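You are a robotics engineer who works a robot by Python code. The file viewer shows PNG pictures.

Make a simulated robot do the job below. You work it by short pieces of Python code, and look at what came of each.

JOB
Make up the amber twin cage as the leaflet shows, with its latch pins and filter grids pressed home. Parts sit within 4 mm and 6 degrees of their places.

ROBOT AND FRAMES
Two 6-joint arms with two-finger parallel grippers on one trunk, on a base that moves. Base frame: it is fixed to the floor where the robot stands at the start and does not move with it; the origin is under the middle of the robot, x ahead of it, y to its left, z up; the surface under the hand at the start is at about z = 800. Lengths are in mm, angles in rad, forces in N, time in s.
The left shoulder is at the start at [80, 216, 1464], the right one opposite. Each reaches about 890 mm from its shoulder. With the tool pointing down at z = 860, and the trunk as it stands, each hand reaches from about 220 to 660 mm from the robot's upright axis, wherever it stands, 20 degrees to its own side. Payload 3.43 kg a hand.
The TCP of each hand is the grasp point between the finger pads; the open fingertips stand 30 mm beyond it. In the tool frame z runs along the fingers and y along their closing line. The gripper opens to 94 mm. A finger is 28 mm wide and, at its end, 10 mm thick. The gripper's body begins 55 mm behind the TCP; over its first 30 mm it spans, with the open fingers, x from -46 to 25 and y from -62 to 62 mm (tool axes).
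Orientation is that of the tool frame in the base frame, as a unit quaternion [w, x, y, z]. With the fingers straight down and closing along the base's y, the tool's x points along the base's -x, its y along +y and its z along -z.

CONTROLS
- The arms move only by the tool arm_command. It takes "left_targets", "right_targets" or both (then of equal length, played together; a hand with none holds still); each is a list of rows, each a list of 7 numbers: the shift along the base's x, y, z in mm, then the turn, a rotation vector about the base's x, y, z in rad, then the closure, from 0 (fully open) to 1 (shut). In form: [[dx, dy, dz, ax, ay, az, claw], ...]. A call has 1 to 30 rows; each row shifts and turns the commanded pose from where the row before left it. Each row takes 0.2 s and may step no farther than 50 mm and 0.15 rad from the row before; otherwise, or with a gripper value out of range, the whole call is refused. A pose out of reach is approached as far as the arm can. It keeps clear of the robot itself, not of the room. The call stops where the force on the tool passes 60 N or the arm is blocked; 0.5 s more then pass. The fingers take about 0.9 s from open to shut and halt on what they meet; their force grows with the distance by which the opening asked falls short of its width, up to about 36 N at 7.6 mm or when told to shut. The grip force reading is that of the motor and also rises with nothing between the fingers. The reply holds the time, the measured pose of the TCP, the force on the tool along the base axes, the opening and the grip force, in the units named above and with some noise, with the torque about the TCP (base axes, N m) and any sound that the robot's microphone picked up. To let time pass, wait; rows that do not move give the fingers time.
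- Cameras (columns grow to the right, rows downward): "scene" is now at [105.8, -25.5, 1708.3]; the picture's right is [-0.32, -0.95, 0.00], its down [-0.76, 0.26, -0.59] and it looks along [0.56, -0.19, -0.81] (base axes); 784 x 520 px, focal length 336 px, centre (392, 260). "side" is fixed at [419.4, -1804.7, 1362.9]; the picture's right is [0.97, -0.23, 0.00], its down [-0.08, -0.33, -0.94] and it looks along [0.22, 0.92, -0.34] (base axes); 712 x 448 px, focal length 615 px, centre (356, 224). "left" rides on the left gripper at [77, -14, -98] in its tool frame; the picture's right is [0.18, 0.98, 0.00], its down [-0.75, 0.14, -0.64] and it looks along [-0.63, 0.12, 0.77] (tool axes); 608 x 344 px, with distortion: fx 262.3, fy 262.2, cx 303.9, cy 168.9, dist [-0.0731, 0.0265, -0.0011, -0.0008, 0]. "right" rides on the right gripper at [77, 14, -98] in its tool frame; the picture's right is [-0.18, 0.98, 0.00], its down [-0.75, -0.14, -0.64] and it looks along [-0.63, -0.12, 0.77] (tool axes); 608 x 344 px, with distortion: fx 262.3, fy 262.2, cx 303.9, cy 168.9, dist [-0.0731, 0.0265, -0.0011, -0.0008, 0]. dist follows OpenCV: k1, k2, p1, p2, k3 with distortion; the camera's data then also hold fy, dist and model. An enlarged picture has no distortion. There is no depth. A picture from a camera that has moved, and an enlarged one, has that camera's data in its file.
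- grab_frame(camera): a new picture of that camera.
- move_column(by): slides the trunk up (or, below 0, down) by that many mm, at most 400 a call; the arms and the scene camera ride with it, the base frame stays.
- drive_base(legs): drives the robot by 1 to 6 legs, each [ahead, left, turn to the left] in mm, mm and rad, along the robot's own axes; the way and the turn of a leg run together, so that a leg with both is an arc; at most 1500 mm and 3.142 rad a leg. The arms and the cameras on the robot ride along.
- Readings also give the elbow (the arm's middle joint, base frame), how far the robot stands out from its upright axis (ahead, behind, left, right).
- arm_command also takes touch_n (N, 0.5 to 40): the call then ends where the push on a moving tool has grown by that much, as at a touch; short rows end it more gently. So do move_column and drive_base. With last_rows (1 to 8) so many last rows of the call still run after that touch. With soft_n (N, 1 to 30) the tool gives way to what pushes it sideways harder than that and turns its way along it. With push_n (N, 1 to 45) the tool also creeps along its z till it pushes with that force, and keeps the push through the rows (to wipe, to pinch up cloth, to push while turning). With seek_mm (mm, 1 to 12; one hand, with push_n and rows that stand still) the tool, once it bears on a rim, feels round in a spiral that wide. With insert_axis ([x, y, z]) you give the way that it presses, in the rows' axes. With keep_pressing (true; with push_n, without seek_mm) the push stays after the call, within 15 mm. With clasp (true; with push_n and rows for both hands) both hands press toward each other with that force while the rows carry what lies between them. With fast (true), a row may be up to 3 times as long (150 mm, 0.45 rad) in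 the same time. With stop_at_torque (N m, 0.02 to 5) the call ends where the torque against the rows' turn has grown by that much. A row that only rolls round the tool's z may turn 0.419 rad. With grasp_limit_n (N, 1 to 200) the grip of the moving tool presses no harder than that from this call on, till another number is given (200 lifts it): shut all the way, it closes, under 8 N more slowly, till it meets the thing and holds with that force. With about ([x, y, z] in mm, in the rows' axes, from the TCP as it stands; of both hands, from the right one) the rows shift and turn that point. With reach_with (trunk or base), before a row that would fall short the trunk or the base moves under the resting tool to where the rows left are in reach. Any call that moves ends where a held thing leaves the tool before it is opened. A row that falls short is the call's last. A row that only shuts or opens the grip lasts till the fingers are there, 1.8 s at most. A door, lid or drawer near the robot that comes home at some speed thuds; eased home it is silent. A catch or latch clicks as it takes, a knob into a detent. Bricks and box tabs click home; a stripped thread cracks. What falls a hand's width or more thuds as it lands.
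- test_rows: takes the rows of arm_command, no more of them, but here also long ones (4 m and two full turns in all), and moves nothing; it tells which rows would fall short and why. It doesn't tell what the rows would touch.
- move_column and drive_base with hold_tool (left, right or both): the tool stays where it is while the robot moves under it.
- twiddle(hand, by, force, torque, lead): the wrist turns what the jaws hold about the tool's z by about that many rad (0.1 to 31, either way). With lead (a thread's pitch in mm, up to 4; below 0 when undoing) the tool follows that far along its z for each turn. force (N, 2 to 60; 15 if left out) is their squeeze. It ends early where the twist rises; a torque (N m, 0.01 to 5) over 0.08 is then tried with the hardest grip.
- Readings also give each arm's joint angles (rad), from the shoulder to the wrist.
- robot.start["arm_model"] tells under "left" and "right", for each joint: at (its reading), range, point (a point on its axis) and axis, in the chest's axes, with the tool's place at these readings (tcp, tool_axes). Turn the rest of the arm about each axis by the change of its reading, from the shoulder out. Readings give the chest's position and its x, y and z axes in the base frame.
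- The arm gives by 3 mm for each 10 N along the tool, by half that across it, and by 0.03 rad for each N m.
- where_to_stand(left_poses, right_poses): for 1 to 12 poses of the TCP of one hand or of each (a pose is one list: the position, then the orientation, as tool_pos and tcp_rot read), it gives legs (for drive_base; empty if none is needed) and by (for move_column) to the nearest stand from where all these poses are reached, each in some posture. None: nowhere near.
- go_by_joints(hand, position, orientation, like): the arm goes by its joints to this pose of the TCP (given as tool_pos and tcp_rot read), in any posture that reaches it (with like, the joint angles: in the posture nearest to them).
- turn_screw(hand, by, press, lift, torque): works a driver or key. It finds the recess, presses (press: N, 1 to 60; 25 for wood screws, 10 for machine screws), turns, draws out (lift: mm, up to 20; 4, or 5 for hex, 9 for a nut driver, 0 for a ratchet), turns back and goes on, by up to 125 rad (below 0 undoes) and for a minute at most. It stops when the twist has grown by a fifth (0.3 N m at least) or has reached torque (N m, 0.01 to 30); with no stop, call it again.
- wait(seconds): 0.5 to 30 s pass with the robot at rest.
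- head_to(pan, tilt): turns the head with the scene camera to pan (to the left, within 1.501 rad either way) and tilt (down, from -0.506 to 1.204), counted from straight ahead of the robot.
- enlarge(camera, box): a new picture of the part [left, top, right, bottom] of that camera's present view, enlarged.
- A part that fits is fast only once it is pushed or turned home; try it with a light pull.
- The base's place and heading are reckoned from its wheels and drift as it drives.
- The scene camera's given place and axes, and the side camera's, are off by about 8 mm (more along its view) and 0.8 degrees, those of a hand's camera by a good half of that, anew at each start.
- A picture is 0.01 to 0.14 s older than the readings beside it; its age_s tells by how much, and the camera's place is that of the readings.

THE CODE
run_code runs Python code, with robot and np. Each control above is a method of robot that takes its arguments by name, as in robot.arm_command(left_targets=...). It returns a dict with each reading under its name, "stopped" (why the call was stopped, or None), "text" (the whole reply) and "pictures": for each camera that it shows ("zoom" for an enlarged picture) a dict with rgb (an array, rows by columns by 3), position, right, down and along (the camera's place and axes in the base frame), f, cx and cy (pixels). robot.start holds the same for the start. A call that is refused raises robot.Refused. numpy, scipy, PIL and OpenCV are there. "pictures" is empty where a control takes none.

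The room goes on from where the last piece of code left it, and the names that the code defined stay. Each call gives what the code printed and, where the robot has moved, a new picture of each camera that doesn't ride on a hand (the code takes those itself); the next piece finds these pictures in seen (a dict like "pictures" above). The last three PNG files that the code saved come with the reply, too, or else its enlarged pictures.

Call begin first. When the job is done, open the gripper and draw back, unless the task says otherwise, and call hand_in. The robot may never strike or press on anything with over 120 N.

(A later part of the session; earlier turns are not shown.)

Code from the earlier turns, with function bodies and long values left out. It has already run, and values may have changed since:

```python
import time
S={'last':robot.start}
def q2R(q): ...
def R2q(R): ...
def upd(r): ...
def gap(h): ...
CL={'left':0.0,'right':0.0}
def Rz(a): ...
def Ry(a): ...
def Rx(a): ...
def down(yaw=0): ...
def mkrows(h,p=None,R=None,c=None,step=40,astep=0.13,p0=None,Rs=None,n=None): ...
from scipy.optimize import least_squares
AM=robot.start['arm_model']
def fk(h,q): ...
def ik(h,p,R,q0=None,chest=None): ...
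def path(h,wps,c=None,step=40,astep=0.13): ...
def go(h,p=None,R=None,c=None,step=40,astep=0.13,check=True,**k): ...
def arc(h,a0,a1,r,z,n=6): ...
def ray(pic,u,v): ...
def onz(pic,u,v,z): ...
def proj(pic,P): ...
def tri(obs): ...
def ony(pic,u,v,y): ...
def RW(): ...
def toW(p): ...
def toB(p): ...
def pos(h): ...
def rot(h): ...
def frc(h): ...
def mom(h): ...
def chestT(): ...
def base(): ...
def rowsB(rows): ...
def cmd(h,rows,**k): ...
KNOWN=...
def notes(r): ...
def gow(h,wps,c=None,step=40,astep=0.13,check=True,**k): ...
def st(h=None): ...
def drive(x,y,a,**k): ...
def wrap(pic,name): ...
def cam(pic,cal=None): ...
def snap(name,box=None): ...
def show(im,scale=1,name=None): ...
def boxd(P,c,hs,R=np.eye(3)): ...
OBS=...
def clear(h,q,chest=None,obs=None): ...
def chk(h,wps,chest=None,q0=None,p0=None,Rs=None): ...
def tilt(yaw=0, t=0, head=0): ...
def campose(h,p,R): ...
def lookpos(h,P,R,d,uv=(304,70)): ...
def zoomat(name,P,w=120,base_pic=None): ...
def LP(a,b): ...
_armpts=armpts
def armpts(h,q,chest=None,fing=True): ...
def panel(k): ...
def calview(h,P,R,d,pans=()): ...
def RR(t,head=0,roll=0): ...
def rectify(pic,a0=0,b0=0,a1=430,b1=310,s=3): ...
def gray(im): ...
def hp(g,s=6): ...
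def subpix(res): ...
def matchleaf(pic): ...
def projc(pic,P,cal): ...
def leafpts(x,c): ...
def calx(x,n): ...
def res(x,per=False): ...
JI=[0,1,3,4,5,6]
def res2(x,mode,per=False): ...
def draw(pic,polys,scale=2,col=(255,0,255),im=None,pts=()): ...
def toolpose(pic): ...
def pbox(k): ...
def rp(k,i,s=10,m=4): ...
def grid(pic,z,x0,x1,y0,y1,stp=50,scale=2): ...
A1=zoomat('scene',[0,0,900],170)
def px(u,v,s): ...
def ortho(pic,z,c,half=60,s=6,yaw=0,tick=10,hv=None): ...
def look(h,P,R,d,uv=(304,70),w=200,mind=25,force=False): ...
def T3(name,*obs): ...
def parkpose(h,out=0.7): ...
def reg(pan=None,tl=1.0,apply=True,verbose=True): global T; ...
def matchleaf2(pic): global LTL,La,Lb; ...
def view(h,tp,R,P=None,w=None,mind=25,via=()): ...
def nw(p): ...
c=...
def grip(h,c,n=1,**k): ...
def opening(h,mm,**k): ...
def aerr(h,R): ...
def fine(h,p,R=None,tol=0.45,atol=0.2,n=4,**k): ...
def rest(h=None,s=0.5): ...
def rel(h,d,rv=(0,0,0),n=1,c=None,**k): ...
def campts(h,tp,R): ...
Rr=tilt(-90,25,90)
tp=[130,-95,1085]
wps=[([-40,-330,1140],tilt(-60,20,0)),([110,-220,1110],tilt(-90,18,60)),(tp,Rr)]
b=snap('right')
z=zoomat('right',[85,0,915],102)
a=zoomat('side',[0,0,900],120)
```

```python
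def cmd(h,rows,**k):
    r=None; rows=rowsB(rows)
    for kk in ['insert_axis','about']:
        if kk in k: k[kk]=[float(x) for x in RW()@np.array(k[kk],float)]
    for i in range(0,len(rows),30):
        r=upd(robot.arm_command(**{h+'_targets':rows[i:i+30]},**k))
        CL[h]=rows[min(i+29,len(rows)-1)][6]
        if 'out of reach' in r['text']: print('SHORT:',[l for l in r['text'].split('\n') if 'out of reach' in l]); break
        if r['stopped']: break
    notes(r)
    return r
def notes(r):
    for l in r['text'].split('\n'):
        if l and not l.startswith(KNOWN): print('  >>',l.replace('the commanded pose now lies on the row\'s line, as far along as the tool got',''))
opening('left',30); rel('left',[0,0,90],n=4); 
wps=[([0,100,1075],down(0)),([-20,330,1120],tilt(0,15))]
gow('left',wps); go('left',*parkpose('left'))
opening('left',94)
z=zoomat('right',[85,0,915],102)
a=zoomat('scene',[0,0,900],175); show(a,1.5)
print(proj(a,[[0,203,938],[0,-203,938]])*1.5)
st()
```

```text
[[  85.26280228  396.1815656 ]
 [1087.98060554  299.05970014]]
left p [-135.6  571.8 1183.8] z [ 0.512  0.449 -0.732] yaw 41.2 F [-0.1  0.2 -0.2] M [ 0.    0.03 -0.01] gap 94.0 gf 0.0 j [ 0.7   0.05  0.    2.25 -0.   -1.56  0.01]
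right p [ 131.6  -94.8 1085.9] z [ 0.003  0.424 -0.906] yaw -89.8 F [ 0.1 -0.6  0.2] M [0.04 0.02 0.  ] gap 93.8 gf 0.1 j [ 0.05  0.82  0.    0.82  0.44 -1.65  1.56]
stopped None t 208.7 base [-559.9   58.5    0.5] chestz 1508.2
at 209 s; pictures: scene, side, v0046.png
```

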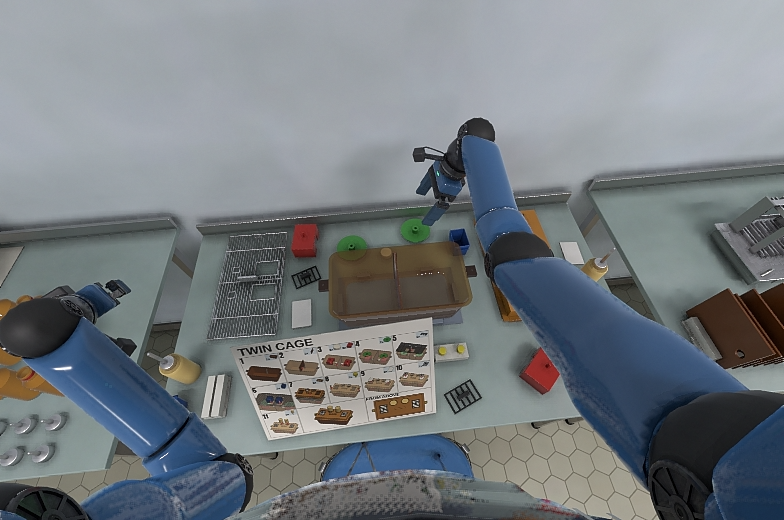

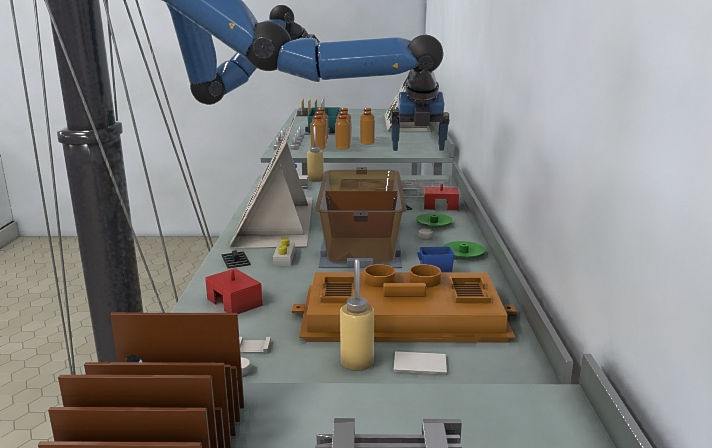

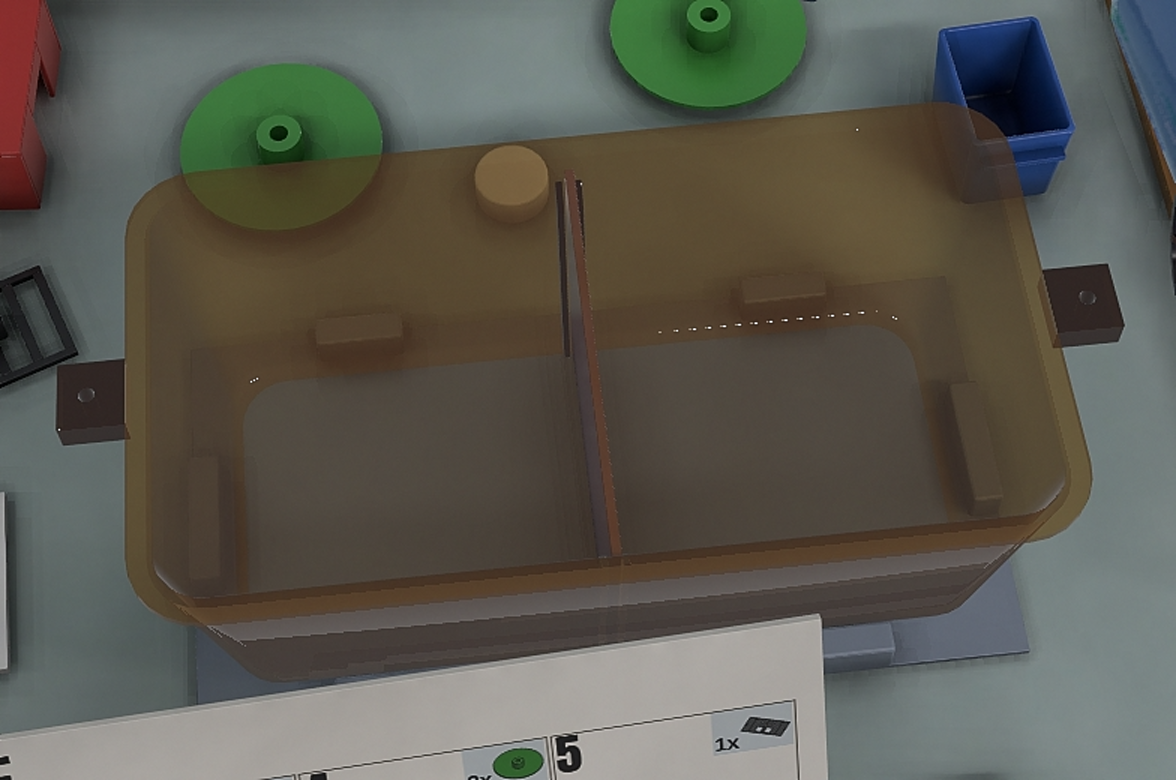

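```python
def rodr(a,t):
    K=np.array([[0,-a[2],a[1]],[a[2],0,-a[0]],[-a[1],a[0],0]]); return np.eye(3)+np.sin(t)*K+(1-np.cos(t))*K@K
_M={h:dict(ax=[np.array(a,float)/max(np.linalg.norm(a),1e-9) for a in AM[h]['axis']],pt=[np.array(p,float) for p in AM[h]['point']],at=AM[h]['at'],tcp=np.array(AM[h]['tcp']),R=np.array(AM[h]['tool_axes']).T,rg=np.array(AM[h]['range'])) for h in AM}
def fkJ(h,q):
    m=_M[h]; R=np.eye(3); t=np.zeros(3); pts=[]; axs=[]
    for i in range(7):
        p=m['pt'][i]; pts.append(R@p+t); axs.append(R@m['ax'][i])
        if i==2: continue
        Ri=rodr(m['ax'][i],q[i]-m['at'][i]); t=R@(p-Ri@p)+t; R=R@Ri
    return R@m['tcp']+t,R@m['R'],pts,axs
def fk(h,q): return fkJ(h,q)[:3]
def logR(R):
    v=np.array([R[2,1]-R[1,2],R[0,2]-R[2,0],R[1,0]-R[0,1]])/2; s=np.linalg.norm(v); c=(np.trace(R)-1)/2
    return v*(np.arctan2(s,c)/s) if s>1e-9 else v
def ik(h,p,R,q0=None,chest=None):
    c,Rc=chestT() if chest is None else (np.array(chest[:3],float),Rz(chest[3]))
    pl=Rc.T@(np.array(p,float)-c); Rl=Rc.T@R; rg=_M[h]['rg'].copy(); rg[3,0]=0.2
    q=np.array(S['last'][h+'_joint angles'] if q0 is None else q0,float)
    for it in range(40):
        pp,RR_,pts,axs=fkJ(h,q); e=np.r_[pl-pp,300*logR(Rl@RR_.T)]
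        if np.linalg.norm(e)<0.05: break
        A=np.array([axs[i] for i in JI]); J=np.c_[np.cross(A,pp-np.array([pts[i] for i in JI])),300*A].T
        d=np.linalg.solve(J.T@J+100*np.eye(6),J.T@e); d*=min(1,0.5/np.abs(d).max())
        qn=q.copy(); qn[JI]+=d; qn=np.clip(qn,rg[:,0],rg[:,1])
        if np.abs(qn-q).max()<1e-5: break
        q=qn
    return q,float(np.linalg.norm(e))
def guess(h,p,R,chest):
    s=1 if h=='left' else -1; Rc=Rz(chest[3]); pl=Rc.T@(np.array(p)-R[:,2]*205-np.array(chest[:3])); a=np.arctan2(pl[1]-216*s,pl[0]-80)
    Rl=Rc.T@R; yaw=np.arctan2(-Rl[0,1],Rl[1,1]); j7=(yaw-a+np.pi)%(2*np.pi)-np.pi
    return np.array([a*s,0.5,0,1.2,0,-1.6,np.clip(j7*s,-2.9,2.9)])
def search(h,poses,xs=(-560,-600,-650),ys=range(-250,251,50),hs=range(-60,61,15),zs=(1508,1480,1450,1420,1390,1350,1300),keys=('leaflet','leafsup'),top=6):
    out=[]; obs={k:OBS[k] for k in keys}
    for x in xs:
      for y in ys:
        for a in hs:
            sc=[]; zz=[]
            for p,R in poses:
                best=(-1e3,None)
                for z in zs:
                    ch=[x,y,z,a]; sh=np.array([x,y,z])+Rz(a)@[80,216 if h=='left' else -216,0]
                    if np.linalg.norm(np.array(p)-R[:,2]*205-sh)>685: continue
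                    q,e=ik(h,p,R,guess(h,p,R,ch),ch)
                    if e>0.5 or q[3]<0.42 or q[5]<-1.97 or abs(q[6])>2.9: continue
                    best=(min(clear(h,q,ch,obs).values()),z); break
                sc.append(best[0]); zz.append(best[1])
                if best[1] is None: break
            if min(sc)>0: out.append((round(min(sc)),x,y,a,zz))
    out.sort(key=lambda o:-(min(o[0],60)-0.1*abs(o[3])-0.05*np.mean([1508-z for z in o[4]]))); 
    for o in out[:top]: print(o)
    return out
def tipto(P,R,d=22): return np.array(P,float)-R[:,2]*d
RpL=tilt(-90,10,-90); RpR=tilt(90,10,90)
pk1=nw([157.9,20,817.2]); print(pk1)
A3b=zoomat('scene',[-180,-600,810],130)
t0=time.time()
for h in ['right','left']:
    print(h); o=search(h,[(tipto([166,21,810],RpL),RpL),(tipto([0,40,816],RpL),RpL)],xs=(-560,-600))
print(time.time()-t0)
```

```text
[165.9704136   21.25468915 817.2       ]
right
(21, -600, -200, 60, [1300, 1508])
(18, -560, -150, 45, [1350, 1508])
(10, -560, 50, 15, [1300, 1508])
(11, -600, 0, 30, [1300, 1508])
(5, -560, -200, 60, [1350, 1508])
(6, -560, -250, 60, [1300, 1480])
left
(6, -560, 200, -30, [1300, 1508])
(2, -600, -250, -60, [1300, 1508])
0.6165211200714111
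at 209 s; pictures: 507_zoom.png
```

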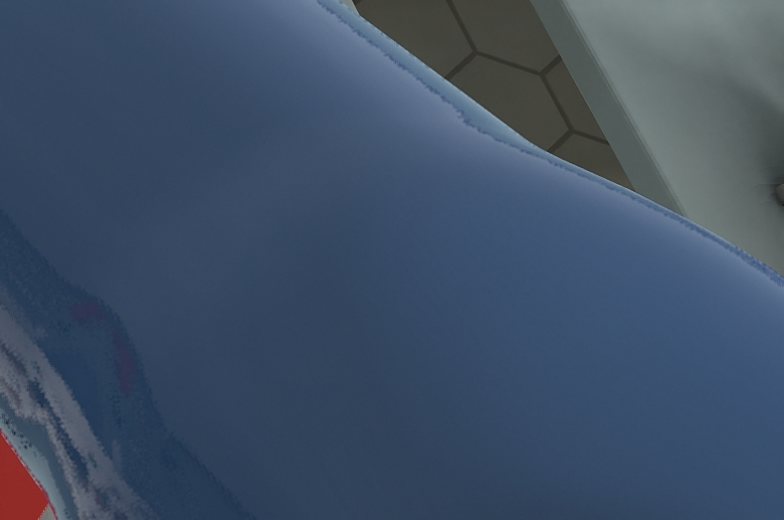

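```python
hs=range(-75,76,15); zs=tuple(range(1508,1240,-20))
for nm,h,ps in [('pick1 R yaw+90','right',[(tipto([166,21,810],RpR),RpR)]),('pick1 R yaw-90','right',[(tipto([166,21,810],RpL),RpL)]),
   ('pick1+placeR','right',[(tipto([166,21,810],RpR),RpR),(tipto([0,-40,816],RpR),RpR)]),
   ('placeL R','right',[(tipto([0,40,816],RpL),RpL)]),('placeL L','left',[(tipto([0,40,816],RpL),RpL)]),('placeR R','right',[(tipto([0,-40,816],RpR),RpR)]),
   ('hutL place L','left',[([0,110,888],down(0))]),('hutL place R','right',[([0,110,888],down(0))]),
   ('hutL pick L','left',[([222,290,882],down(0))]),('wheelL pick L','left',[([201,132,838],down(0))]),('wheelL pick R','right',[([201,132,838],down(0))]),('wheelR pick','right',[([250,-87,838],down(0))]),('hopR pick','right',[([190,-230,880],down(0))])]:
    print(nm); o=search(h,ps,xs=(-555,-590,-630),hs=hs,zs=zs,top=4)
```

```text
pick1 R yaw+90
(86, -555, 0, 45, [1468])
(77, -555, 50, 45, [1468])
(77, -555, 100, 45, [1468])
(87, -555, 150, 45, [1468])
pick1 R yaw-90
(102, -555, 50, 45, [1468])
(84, -555, 100, 45, [1468])
(79, -555, 150, 45, [1468])
(83, -555, 200, 45, [1468])
pick1+placeR
(62, -555, -200, 45, [1368, 1508])
(63, -555, -250, 60, [1408, 1508])
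(76, -555, -250, 45, [1328, 1508])
(72, -555, -200, 30, [1268, 1508])
placeL R
(43, -555, -250, 60, [1508])
(32, -555, -200, 45, [1488])
(18, -590, 100, 15, [1508])
(20, -590, -200, 60, [1508])
placeL L
(31, -590, 200, -30, [1508])
(18, -555, -250, 0, [1508])
(19, -555, 50, 0, [1488])
(20, -630, -250, -30, [1508])
placeR R
(64, -555, -150, 15, [1488])
(72, -555, -200, 30, [1508])
(73, -590, -200, 30, [1508])
(74, -555, -200, 15, [1468])
hutL place L
(49, -590, 50, 0, [1508])
(49, -555, -50, 15, [1508])
(49, -555, 250, -15, [1508])
(49, -590, 200, -15, [1508])
hutL place R
(50, -630, 100, 15, [1508])
(50, -555, -200, 45, [1508])
(50, -630, -150, 45, [1488])
(45, -555, 50, 0, [1488])
hutL pick L
(142, -555, 100, -45, [1448])
(124, -555, 150, -45, [1448])
(121, -555, 200, -45, [1448])
(129, -555, 250, -45, [1448])
wheelL pick L
(127, -555, 50, -60, [1468])
(122, -555, 100, -60, [1468])
(86, -555, -50, -45, [1428])
(75, -555, 0, -45, [1428])
wheelL pick R
(124, -555, 150, 60, [1468])
(126, -555, 200, 60, [1468])
(84, -555, 150, 45, [1428])
(74, -555, 200, 45, [1428])
wheelR pick
(93, -555, 0, 45, [1368])
(95, -555, 50, 45, [1368])
(103, -555, -100, 60, [1388])
(90, -555, -50, 60, [1388])
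hopR pick
(210, -555, -200, 45, [1488])
(187, -555, -150, 45, [1488])
(170, -555, -100, 45, [1488])
(164, -555, -50, 45, [1488])
at 209 s; pictures: none, as the robot has not moved
```

```python
wps=[([110,-220,1110],tilt(-90,18,60)),([-40,-330,1140],tilt(-60,20,0)),parkpose('right')]
print(chk('right',wps)); gow('right',wps)
drive(-575,-165,15); reg(); st()
upd(robot.head_to(pan=-0.9,tilt=1.0)); rest()
B1=zoomat('scene',[-220,-470,810],260); show(B1,1.5)
upd(robot.head_to(pan=-0.3,tilt=0.95)); rest()
B2=zoomat('scene',[0,0,900],175); show(B2,1.5); print(proj(B2,[[0,203,938],[0,-203,938]])*1.5)
```

```text
(0.0, {}, array([ 0.7 ,  0.05,  0.  ,  2.25, -0.  , -1.55,  0.  ]))
drove [-574.  -168.9   15.4] None
reg n 197 shift [ 0.19 -2.4   0.21] rms 0.15
left p [-294.4  435.7 1183.5] z [ 0.385  0.561 -0.733] yaw 55.5 F [0.1 0.2 0.6] M [-0.02  0.    0.03] gap 94.0 gf 0.1 j [ 0.7   0.05  0.    2.25 -0.01 -1.56  0.01]
right p [ -28.2 -547.5 1183.6] z [ 0.62  -0.288 -0.73 ] yaw -24.9 F [ 0.8 -0.3 -0.1] M [-0.    0.02 -0.05] gap 93.8 gf 0.1 j [ 0.7   0.05  0.    2.25  0.   -1.55  0.  ]
stopped None t 217.7 base [-575.4 -165.7   15.2] chestz 1508.6
[[  69.63806636  372.94953977]
 [1075.58078376  322.46021344]]
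at 222 s; pictures: scene, side, v0047.png, v0048.png
```

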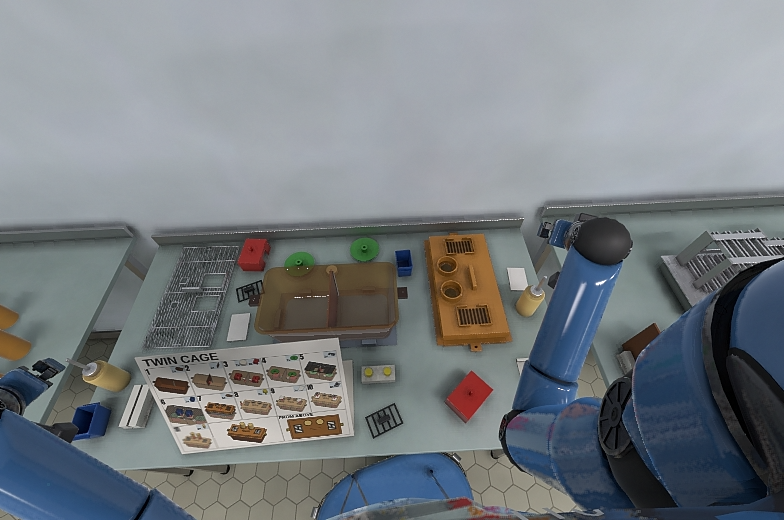

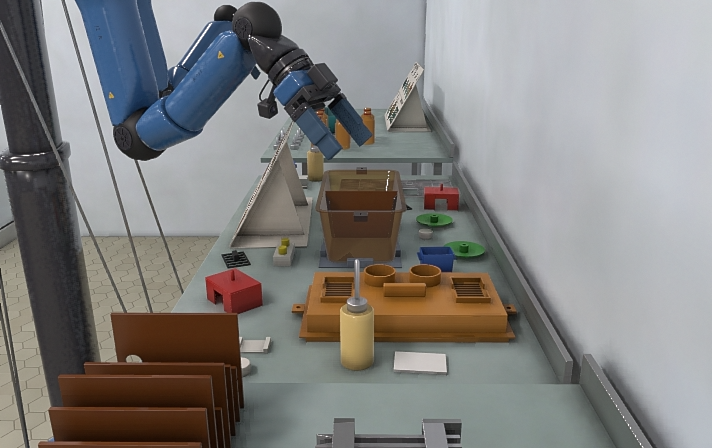

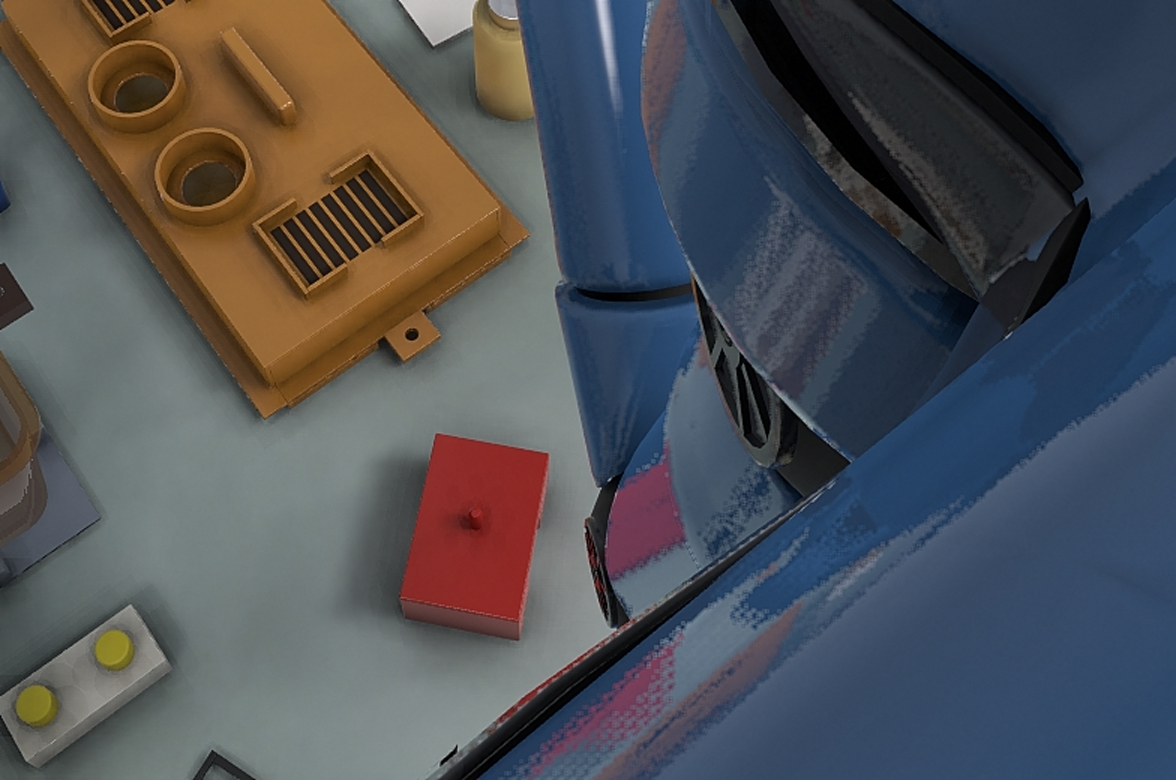

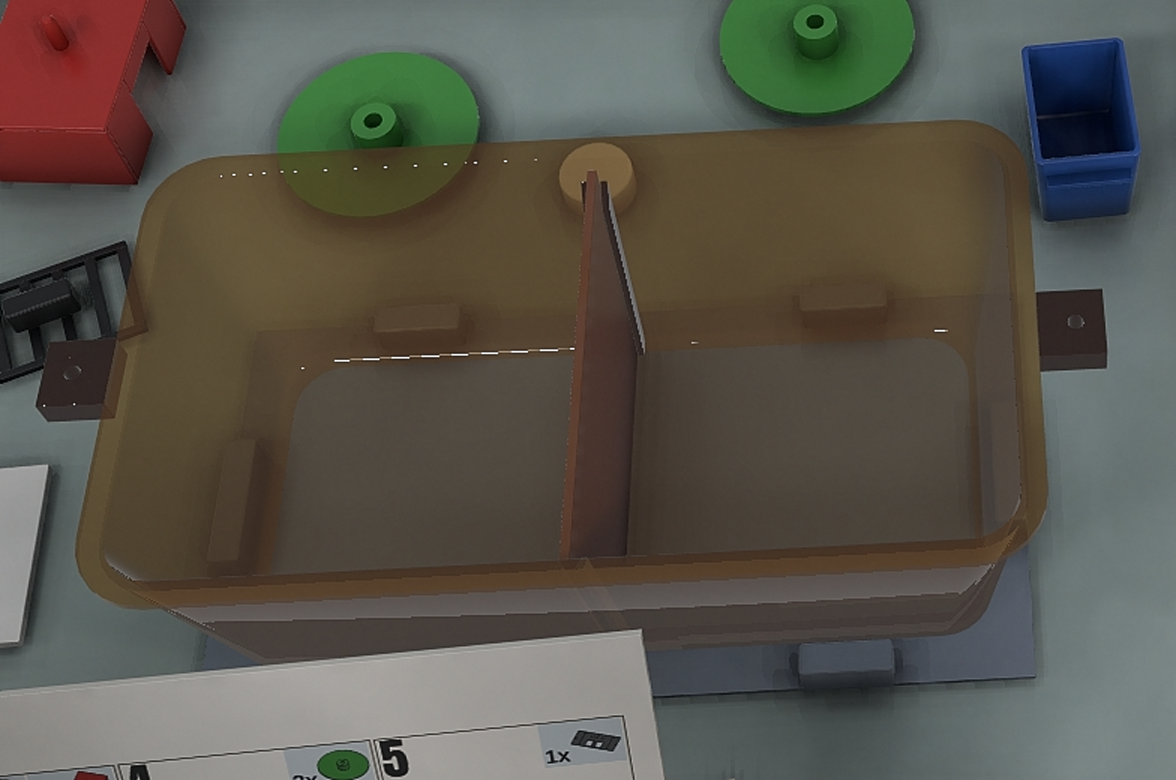

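```python
pk2=onz(c,*px(971,333,1.5),817); print(pk2)
hutR=onz(B1,*px(475,512,1.5),868); print(hutR)
h='right'
E1=view(h,[-250,-560,1020],tilt(0,10),pk2,200,via=[([-150,-560,1100],tilt(0,25))])
E2=view(h,[pk2[0],pk2[1]-40,960],RpR,pk2,200)
show(E1,2); show(E2,2); st(h)
```

```text
Traceback (most recent call last):
  File "code49", line 2, in <module>
    pk2=onz(c,*px(971,333,1.5),817); print(pk2)
  File "code8", line 13, in onz
    C,d=ray(pic,u,v); return C+d*(z-C[2])/d[2]
        ~~~^^^^^^^^^
  File "code8", line 5, in ray
    C,M=cam(pic)
        ~~~^^^^^
  File "code12", line 9, in cam
    C=np.array(pic['position'],float); M=np.array([pic['right'],pic['down'],pic['along']],float)
               ~~~^^^^^^^^^^^^
TypeError: list indices must be integers or slices, not str
at 222 s; pictures: none, as the robot has not moved
```

```python
s0=wrap(robot.start['pictures']['scene'],'scene'); s0['T']=A1['T']
pk2=onz(s0,634,269,817); print(pk2)
hutR=onz(B1,*px(475,512,1.5),868); print(hutR)
h='right'
E1=view(h,[-250,-560,1020],tilt(0,10),pk2,200,via=[([-150,-560,1100],tilt(0,25))])
E2=view(h,[pk2[0],pk2[1]-40,960],RpR,pk2,200)
show(E1,2); show(E2,2); st(h)
```

```text
[-189.09538095 -604.32157197  817.        ]
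[-251.78559119 -355.70498757  868.        ]
Traceback (most recent call last):
  File "code50", line 6, in <module>
    E1=view(h,[-250,-560,1020],tilt(0,10),pk2,200,via=[([-150,-560,1100],tilt(0,25))])
  File "code32", line 5, in view
    gow(h,wps); upd(robot.wait(seconds=0.5)); b=snap(h)
    ~~~^^^^^^^
  File "code11", line 35, in gow
    if 'fall short' in t: raise Exception(t)
                          ^^^^^^^^^^^^^^^^^^
Exception: right hand would fall short: row 9 (row 9: the arm would meet the robot's body; short by 27.0 mm and 0.052 rad; the last pose is in reach with the trunk moved by -50.0 mm; with reach_with the robot looks for a place from which the rows are in reach)
at 222 s; pictures: scene, side
```

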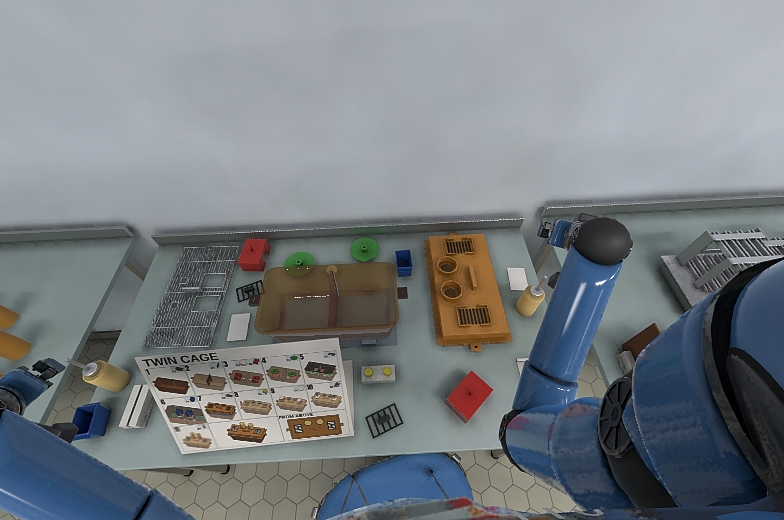

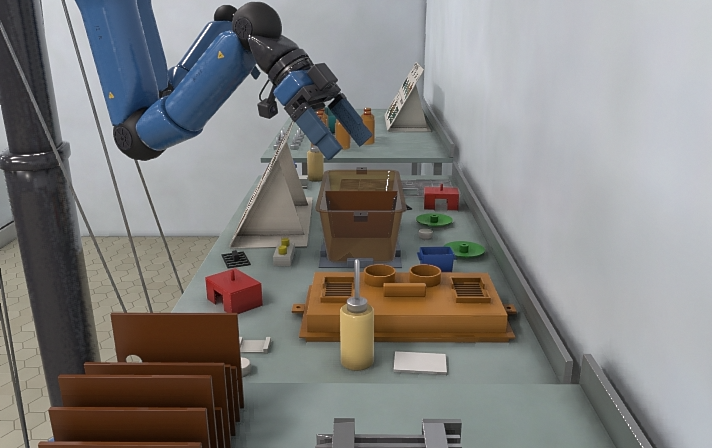

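```python
sd0=wrap(robot.start['pictures']['side'],'side'); sd0['T']=A1['T']
print(tri([(s0,727,217),(sd0,237,313)]),tri([(s0,689,244),(sd0,112,313)]))
print(onz(s0,597,155,820),onz(s0,688,290,820), onz(sd0,300,383,820))
E1=view(h,[-190,-570,1020],tilt(0,5),pk2,200,via=[([-120,-560,1100],tilt(0,25))])
b=snap(h); show(b,2); st(h)
```

```text
(array([-149.05343221, -778.79872231,  997.61581778]), [5.73, 5.73]) (array([-275.54931209, -680.59474389,  967.17414674]), [65.26, 65.26])
[ 357.76130273 -730.11376687  820.        ] [-277.48363815 -721.24899267  820.        ] [ -82.39627369 -662.4831754   820.        ]
right p [-190.1 -571.1 1020.5] z [ 0.086  0.005 -0.996] yaw 0.4 F [ 0.2  0.  -0.3] M [-0.02 -0.01  0.03] gap 93.8 gf 0.1 j [ 1.01 -0.07  0.    2.01  0.06 -1.88 -0.73]
stopped None t 224.7 base [-575.4 -165.7   15.2] chestz 1508.6
at 225 s; pictures: scene, side, v0049.png
```

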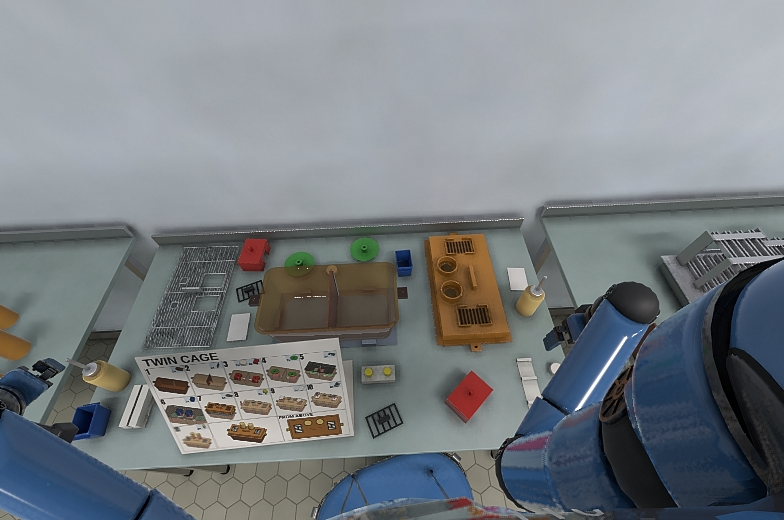

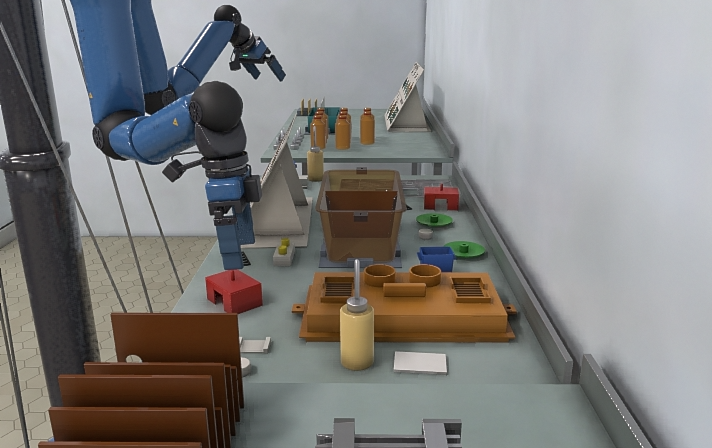

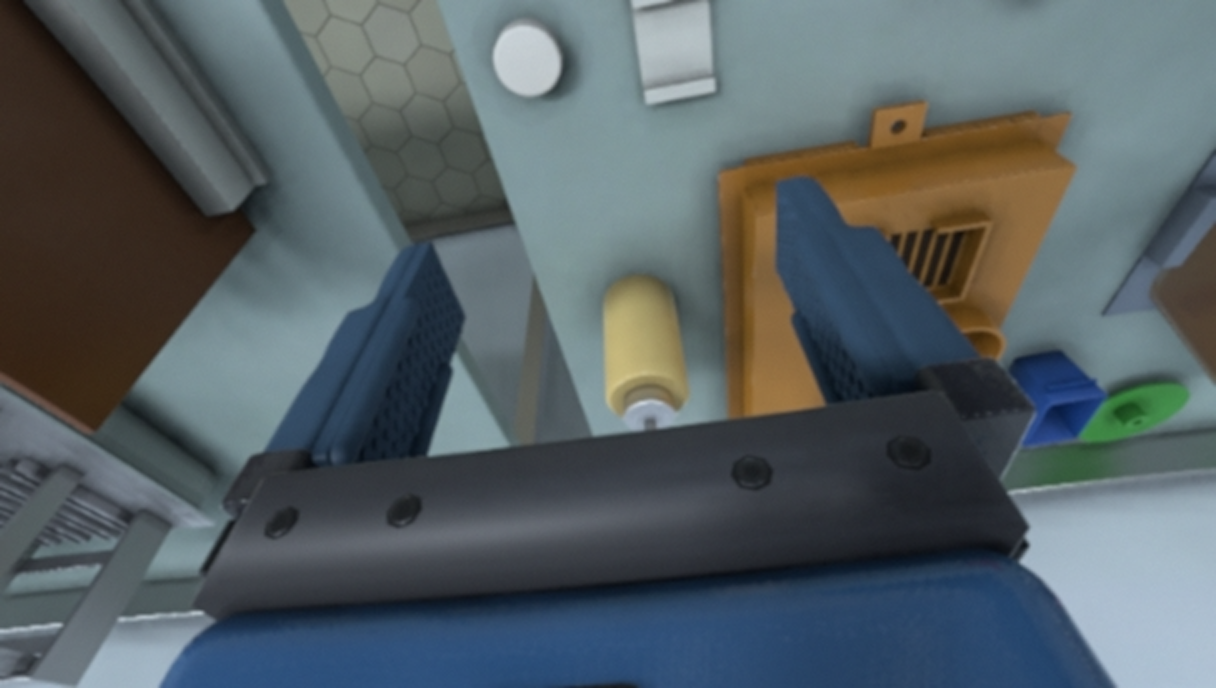

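```python
OBS['rack']=([-220,-900,900],[90,125,100],np.eye(3))
from scipy.ndimage import map_coordinates, gaussian_filter1d
def sample(pic,P):
    uv=proj(pic,P.reshape(-1,3)); im=pic['rgb'].astype(float)
    return np.stack([map_coordinates(im[...,k],[uv[:,1],uv[:,0]],order=1,cval=np.nan) for k in range(3)],-1).reshape(*P.shape[:-1],3)
def circ(pic,c,r,w=3,fixr=False,ang=(0,360),it=2,verbose=True):
    c=np.array(c,float)
    for _ in range(it):
        th=np.radians(np.linspace(*ang,72,endpoint=False)); rs=r+np.arange(-w,w,0.1); D=np.c_[np.cos(th),np.sin(th),0*th]
        I=sample(pic,c+D[:,None,:]*rs[None,:,None]); Gd=np.linalg.norm(gaussian_filter1d(I,3,axis=1,order=1),axis=2); ok=~np.isnan(Gd).any(1)
        re=rs[np.nan_to_num(Gd).argmax(1)]; Pts=(c+D*re[:,None])[ok,:2]
        f=lambda x: np.linalg.norm(Pts-x[:2],axis=1)-(r if fixr else x[2])
        s=least_squares(f,[c[0],c[1],r],loss='cauchy',f_scale=0.25); c[:2]=s.x[:2]
        if not fixr: r=s.x[2]
        w=max(w*0.6,1.2)
    if verbose: print('circ',c.round(2),'r',round(r,2),'inl',int((np.abs(f(s.x))<0.4).sum()))
    return c,r
def circpts(c,r,n=24): t=np.linspace(0,2*np.pi,n+1); return np.array(c,float)+np.c_[r*np.cos(t),r*np.sin(t),0*t]
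p0=onz(b,*px(528,61,2),817); print(p0)
c1,r1=circ(E1,p0,18)
Rg=tilt(0,10,0)
E2=view(h,tipto([c1[0],c1[1],880],Rg),Rg,c1,150)
c2,r2=circ(E2,c1,18)
show(np.hstack([draw(E1,[circpts(c1,r1)],1),draw(E2,[circpts(c2,r2)],1)]))
print(tri([(E1,*proj(E1,c1)[0]),(E2,*proj(E2,c2)[0]),(s0,634,269)]))
```

```text
[-194.87909325 -606.73936481  817.        ]
circ [-194.22 -607.19  817.  ] r 17.7 inl 69
circ [-193.37 -608.45  817.  ] r 17.74 inl 67
(array([-190.5104458 , -607.89308663,  813.28389259]), [2.6, 1.16, 3.39])
at 227 s; pictures: scene, side, v0050.png
```

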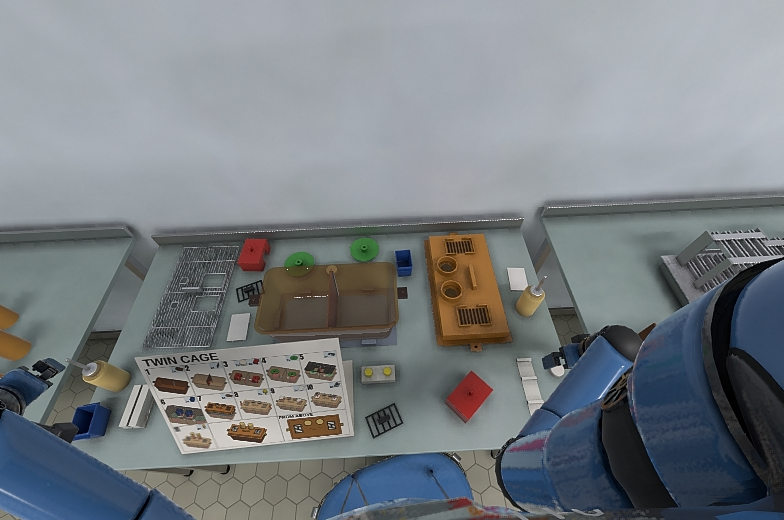

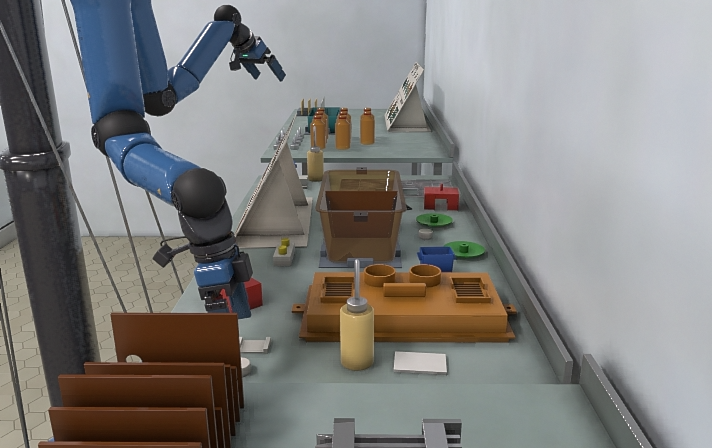

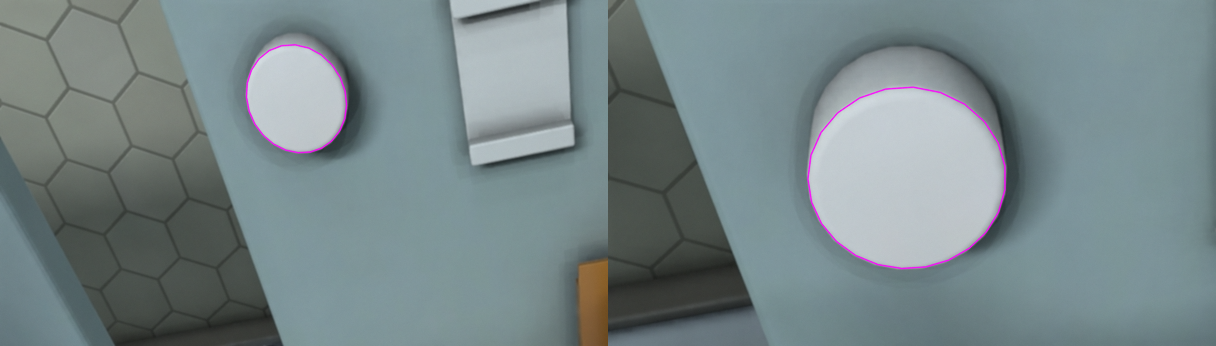

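```python
opening(h,52)
P=np.array([-193.6,-608.2,810.])
tp=tipto(P,Rg,23); print(tp)
go(h,tp+[0,0,25],Rg); fine(h,tp+[0,0,15],Rg,n=2); rest()
r=rel(h,[0,0,-19],n=13,touch_n=3); rest(); st(h)
def lowz(h):
    p,R=pos(h),rot(h); g=gap(h)/2
    return min((p+R@[x,y,30])[2] for x in(-14,14) for y in(-g-8,g+8))
print('tip z',lowz(h))
```

```text
[-197.59390809 -608.2         832.65057832]
fine err [ 1.12 -0.38 -0.65] [-0.09 -0.07  0.02] n 1
  >> stopped in row 12 (right hand): the force on the tool changed by as much as was asked; 
right p [-198.1 -607.5  830.8] z [ 0.172  0.001 -0.985] yaw -0.0 F [ 0.4 -0.9  0.6] M [-0.01 -0.02 -0.02] gap 52.2 gf 0.1 j [ 1.14 -0.02  0.    1.36  0.14 -1.23 -0.92]
stopped None t 233.5 base [-575.4 -165.7   15.2] chestz 1508.6
tip z 798.7827443348754
at 234 s; pictures: scene, side
```

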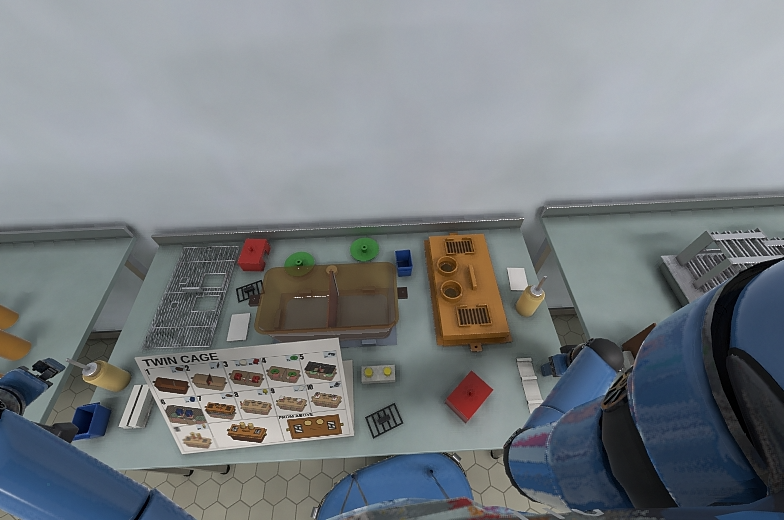

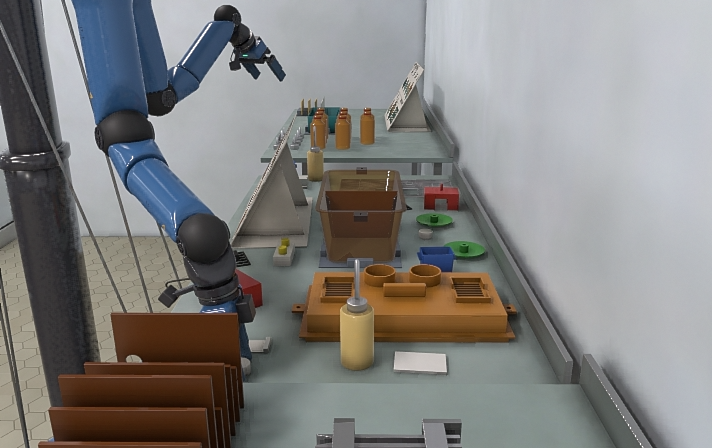

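```python
rel(h,[0,0,2.5]); grip(h,1,grasp_limit_n=18); rest(); st(h)
g1=zoomat(h,[P[0],P[1],816.5],150)
cg,_=circ(g1,[P[0],P[1],816.5],17.8,fixr=True)
HOLD={'t':rot(h).T@(cg-pos(h)),'n':rot(h).T@np.array([0,0,1.])}; print(HOLD)
rel(h,[0,0,60],n=3); rest(); st(h)
g2=zoomat(h,pos(h)+rot(h)@HOLD['t'],150)
show(np.hstack([draw(g1,[circpts(cg,17.8)],1),draw(g2,[circpts(pos(h)+rot(h)@HOLD['t'],17.8)],1)]))
```

```text
right p [-197.  -606.5  833.9] z [ 0.172  0.001 -0.985] yaw -0.0 F [-0.2  1.  -0.9] M [-0.02  0.    0.  ] gap 34.2 gf 16.6 j [ 1.14 -0.03  0.    1.37  0.14 -1.24 -0.92]
stopped None t 235.9 base [-575.4 -165.7   15.2] chestz 1508.6
circ [-191.37 -607.08  816.5 ] r 17.8 inl 20
{'t': array([-2.54741204, -0.65051874, 18.10943797]), 'n': array([-0.17241679,  0.00154646, -0.98502287])}
right p [-197.3 -607.6  894.7] z [ 0.172  0.001 -0.985] yaw -0.0 F [ 0.5 -0.7  0. ] M [ 0.01  0.01 -0.04] gap 34.2 gf 16.6 j [ 1.14 -0.07  0.    1.61  0.14 -1.43 -0.89]
stopped None t 237.5 base [-575.4 -165.7   15.2] chestz 1508.6
at 237 s; pictures: scene, side, v0051.png
```

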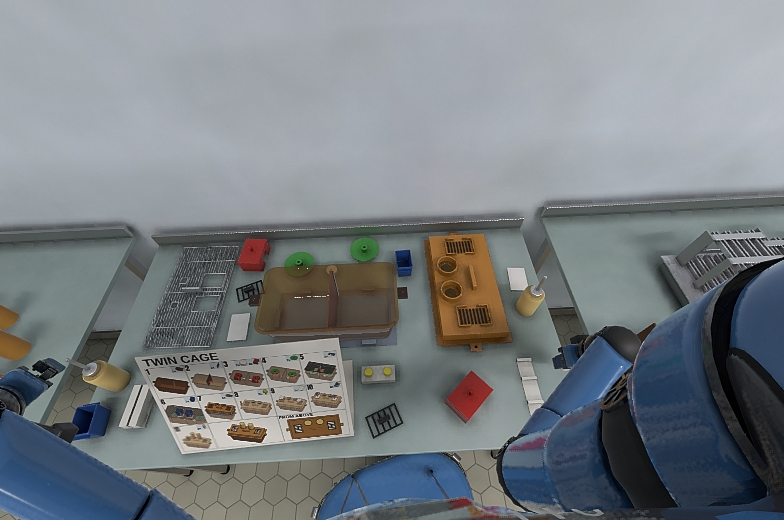

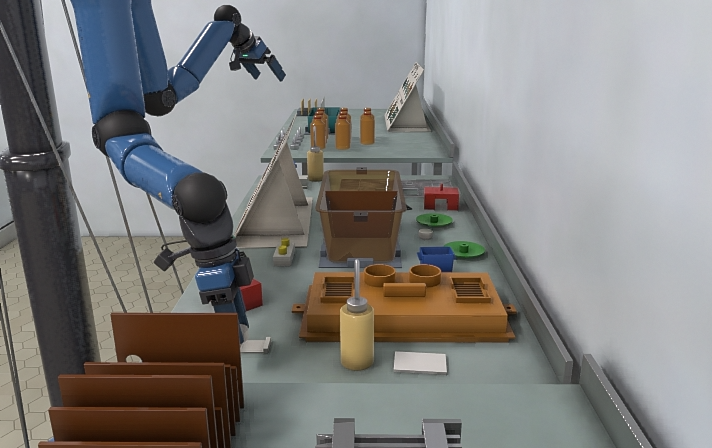

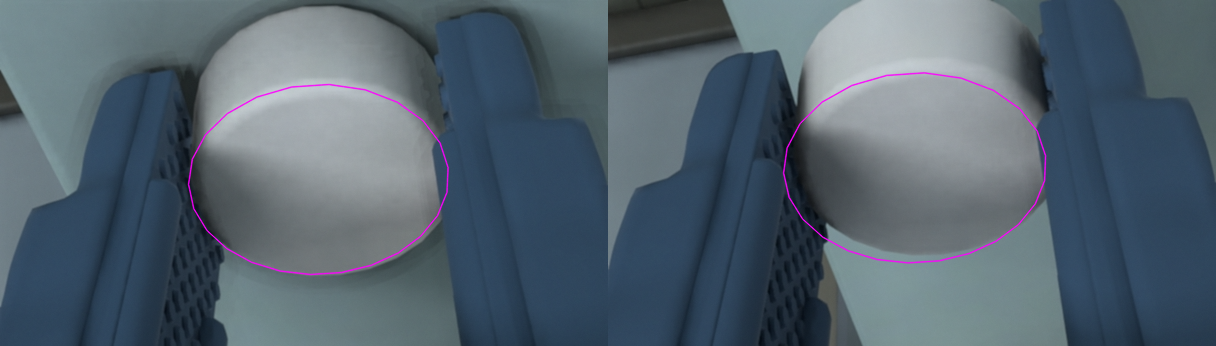

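```python
go(h,[-150,-520,1010],down(0)); rest()
a=zoomat('side',pos(h)+[-25,0,70],220)
p,R=pos(h),rot(h)
polys=[[p+R@np.array([x,10,z]) for z in(30,-180)] for x in(-50,-25,0,25,50,75,100,125)]+[[p+R@np.array([x,10,z]) for x in(-50,125)] for z in(30,0,-50,-75,-100,-125,-150)]
show(draw(a,polys,2))
```

```text
at 239 s; pictures: scene, side, v0052.png
```

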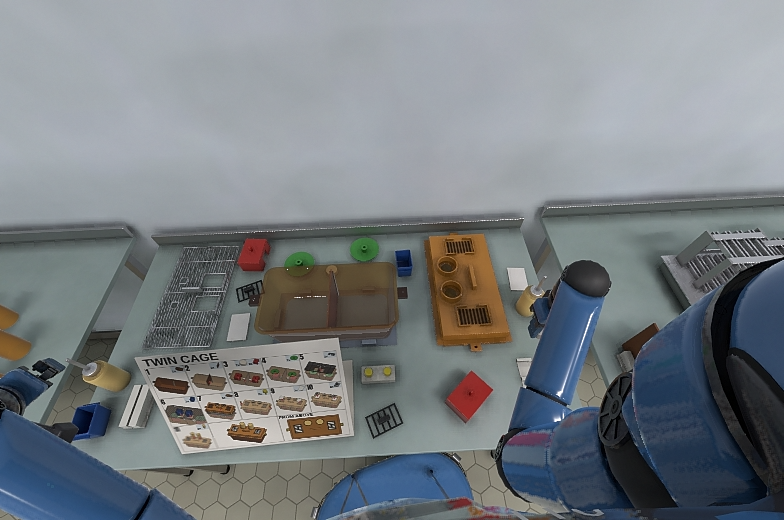

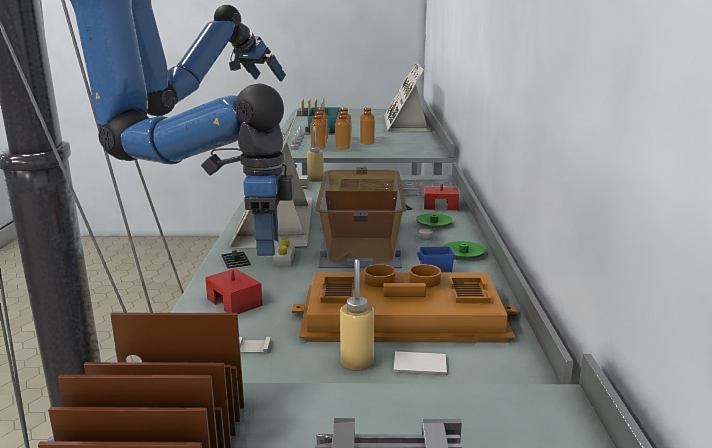

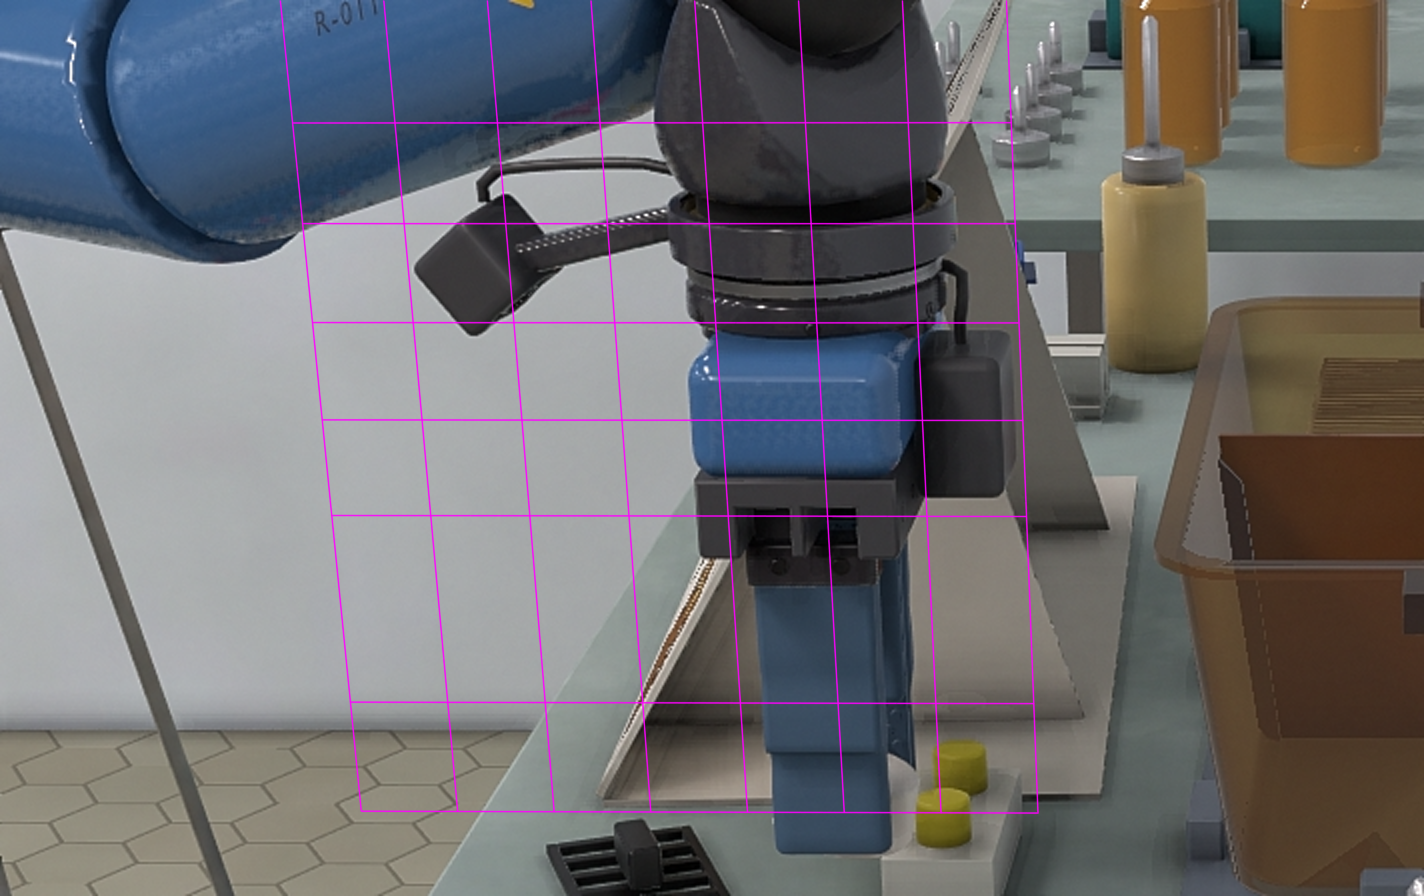

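```python
_cam_old=_armpts
def _armpts(h,q,chest=None):
    A,na=_cam_old(h,q,chest)
    c,Rc=chestT() if chest is None else (np.array(chest[:3],float),Rz(chest[3]))
    p,R,_=fk(h,q); p=c+Rc@p; R=Rc@R
    A[-1]=[*(p+R@np.array([81,-14 if h=='left' else 14,-114])),20]
    return A,na
HOLD['t']=np.array([-1.3,0,18.1])
TUB=np.array([1.2,-0.3,0])
Rp=Rz(90)@Rg
tgt=TUB+[0,-40.1,822.7]
tp=tgt-Rp@HOLD['t']; print(tp)
wps=[([-60,-330,1030],tilt(50,10,50)),([0,-120,1030],Rp),([tp[0],tp[1]-3,1020],Rp),([tp[0],tp[1]-3,960],Rp)]
print(chk(h,wps)); print(chk(h,wps+[(tp,Rp)]))
gow(h,wps); rest(); st(h)
b=snap(h); show(draw(b,[circpts(tgt,17.8)],2))
```

```text
[  1.2        -44.82328209 840.2992777 ]
(0.0, {'tub': -14}, array([-0.28,  0.49,  0.  ,  1.06,  0.15, -1.46, -1.03]))
(188.6, {'table': 39, 'tub': -79}, array([-0.29,  0.82,  0.  ,  0.2 ,  0.21, -0.8 , -1.15]))
right p [  2.  -45.8 958.9] z [ 0.001  0.173 -0.985] yaw 89.8 F [-0.1 -0.  -1. ] M [0.   0.03 0.01] gap 34.2 gf 15.8 j [-0.29  0.5   0.    1.05  0.15 -1.45 -1.03]
stopped None t 243.5 base [-575.4 -165.7   15.2] chestz 1508.6
at 243 s; pictures: scene, side, v0053.png
```

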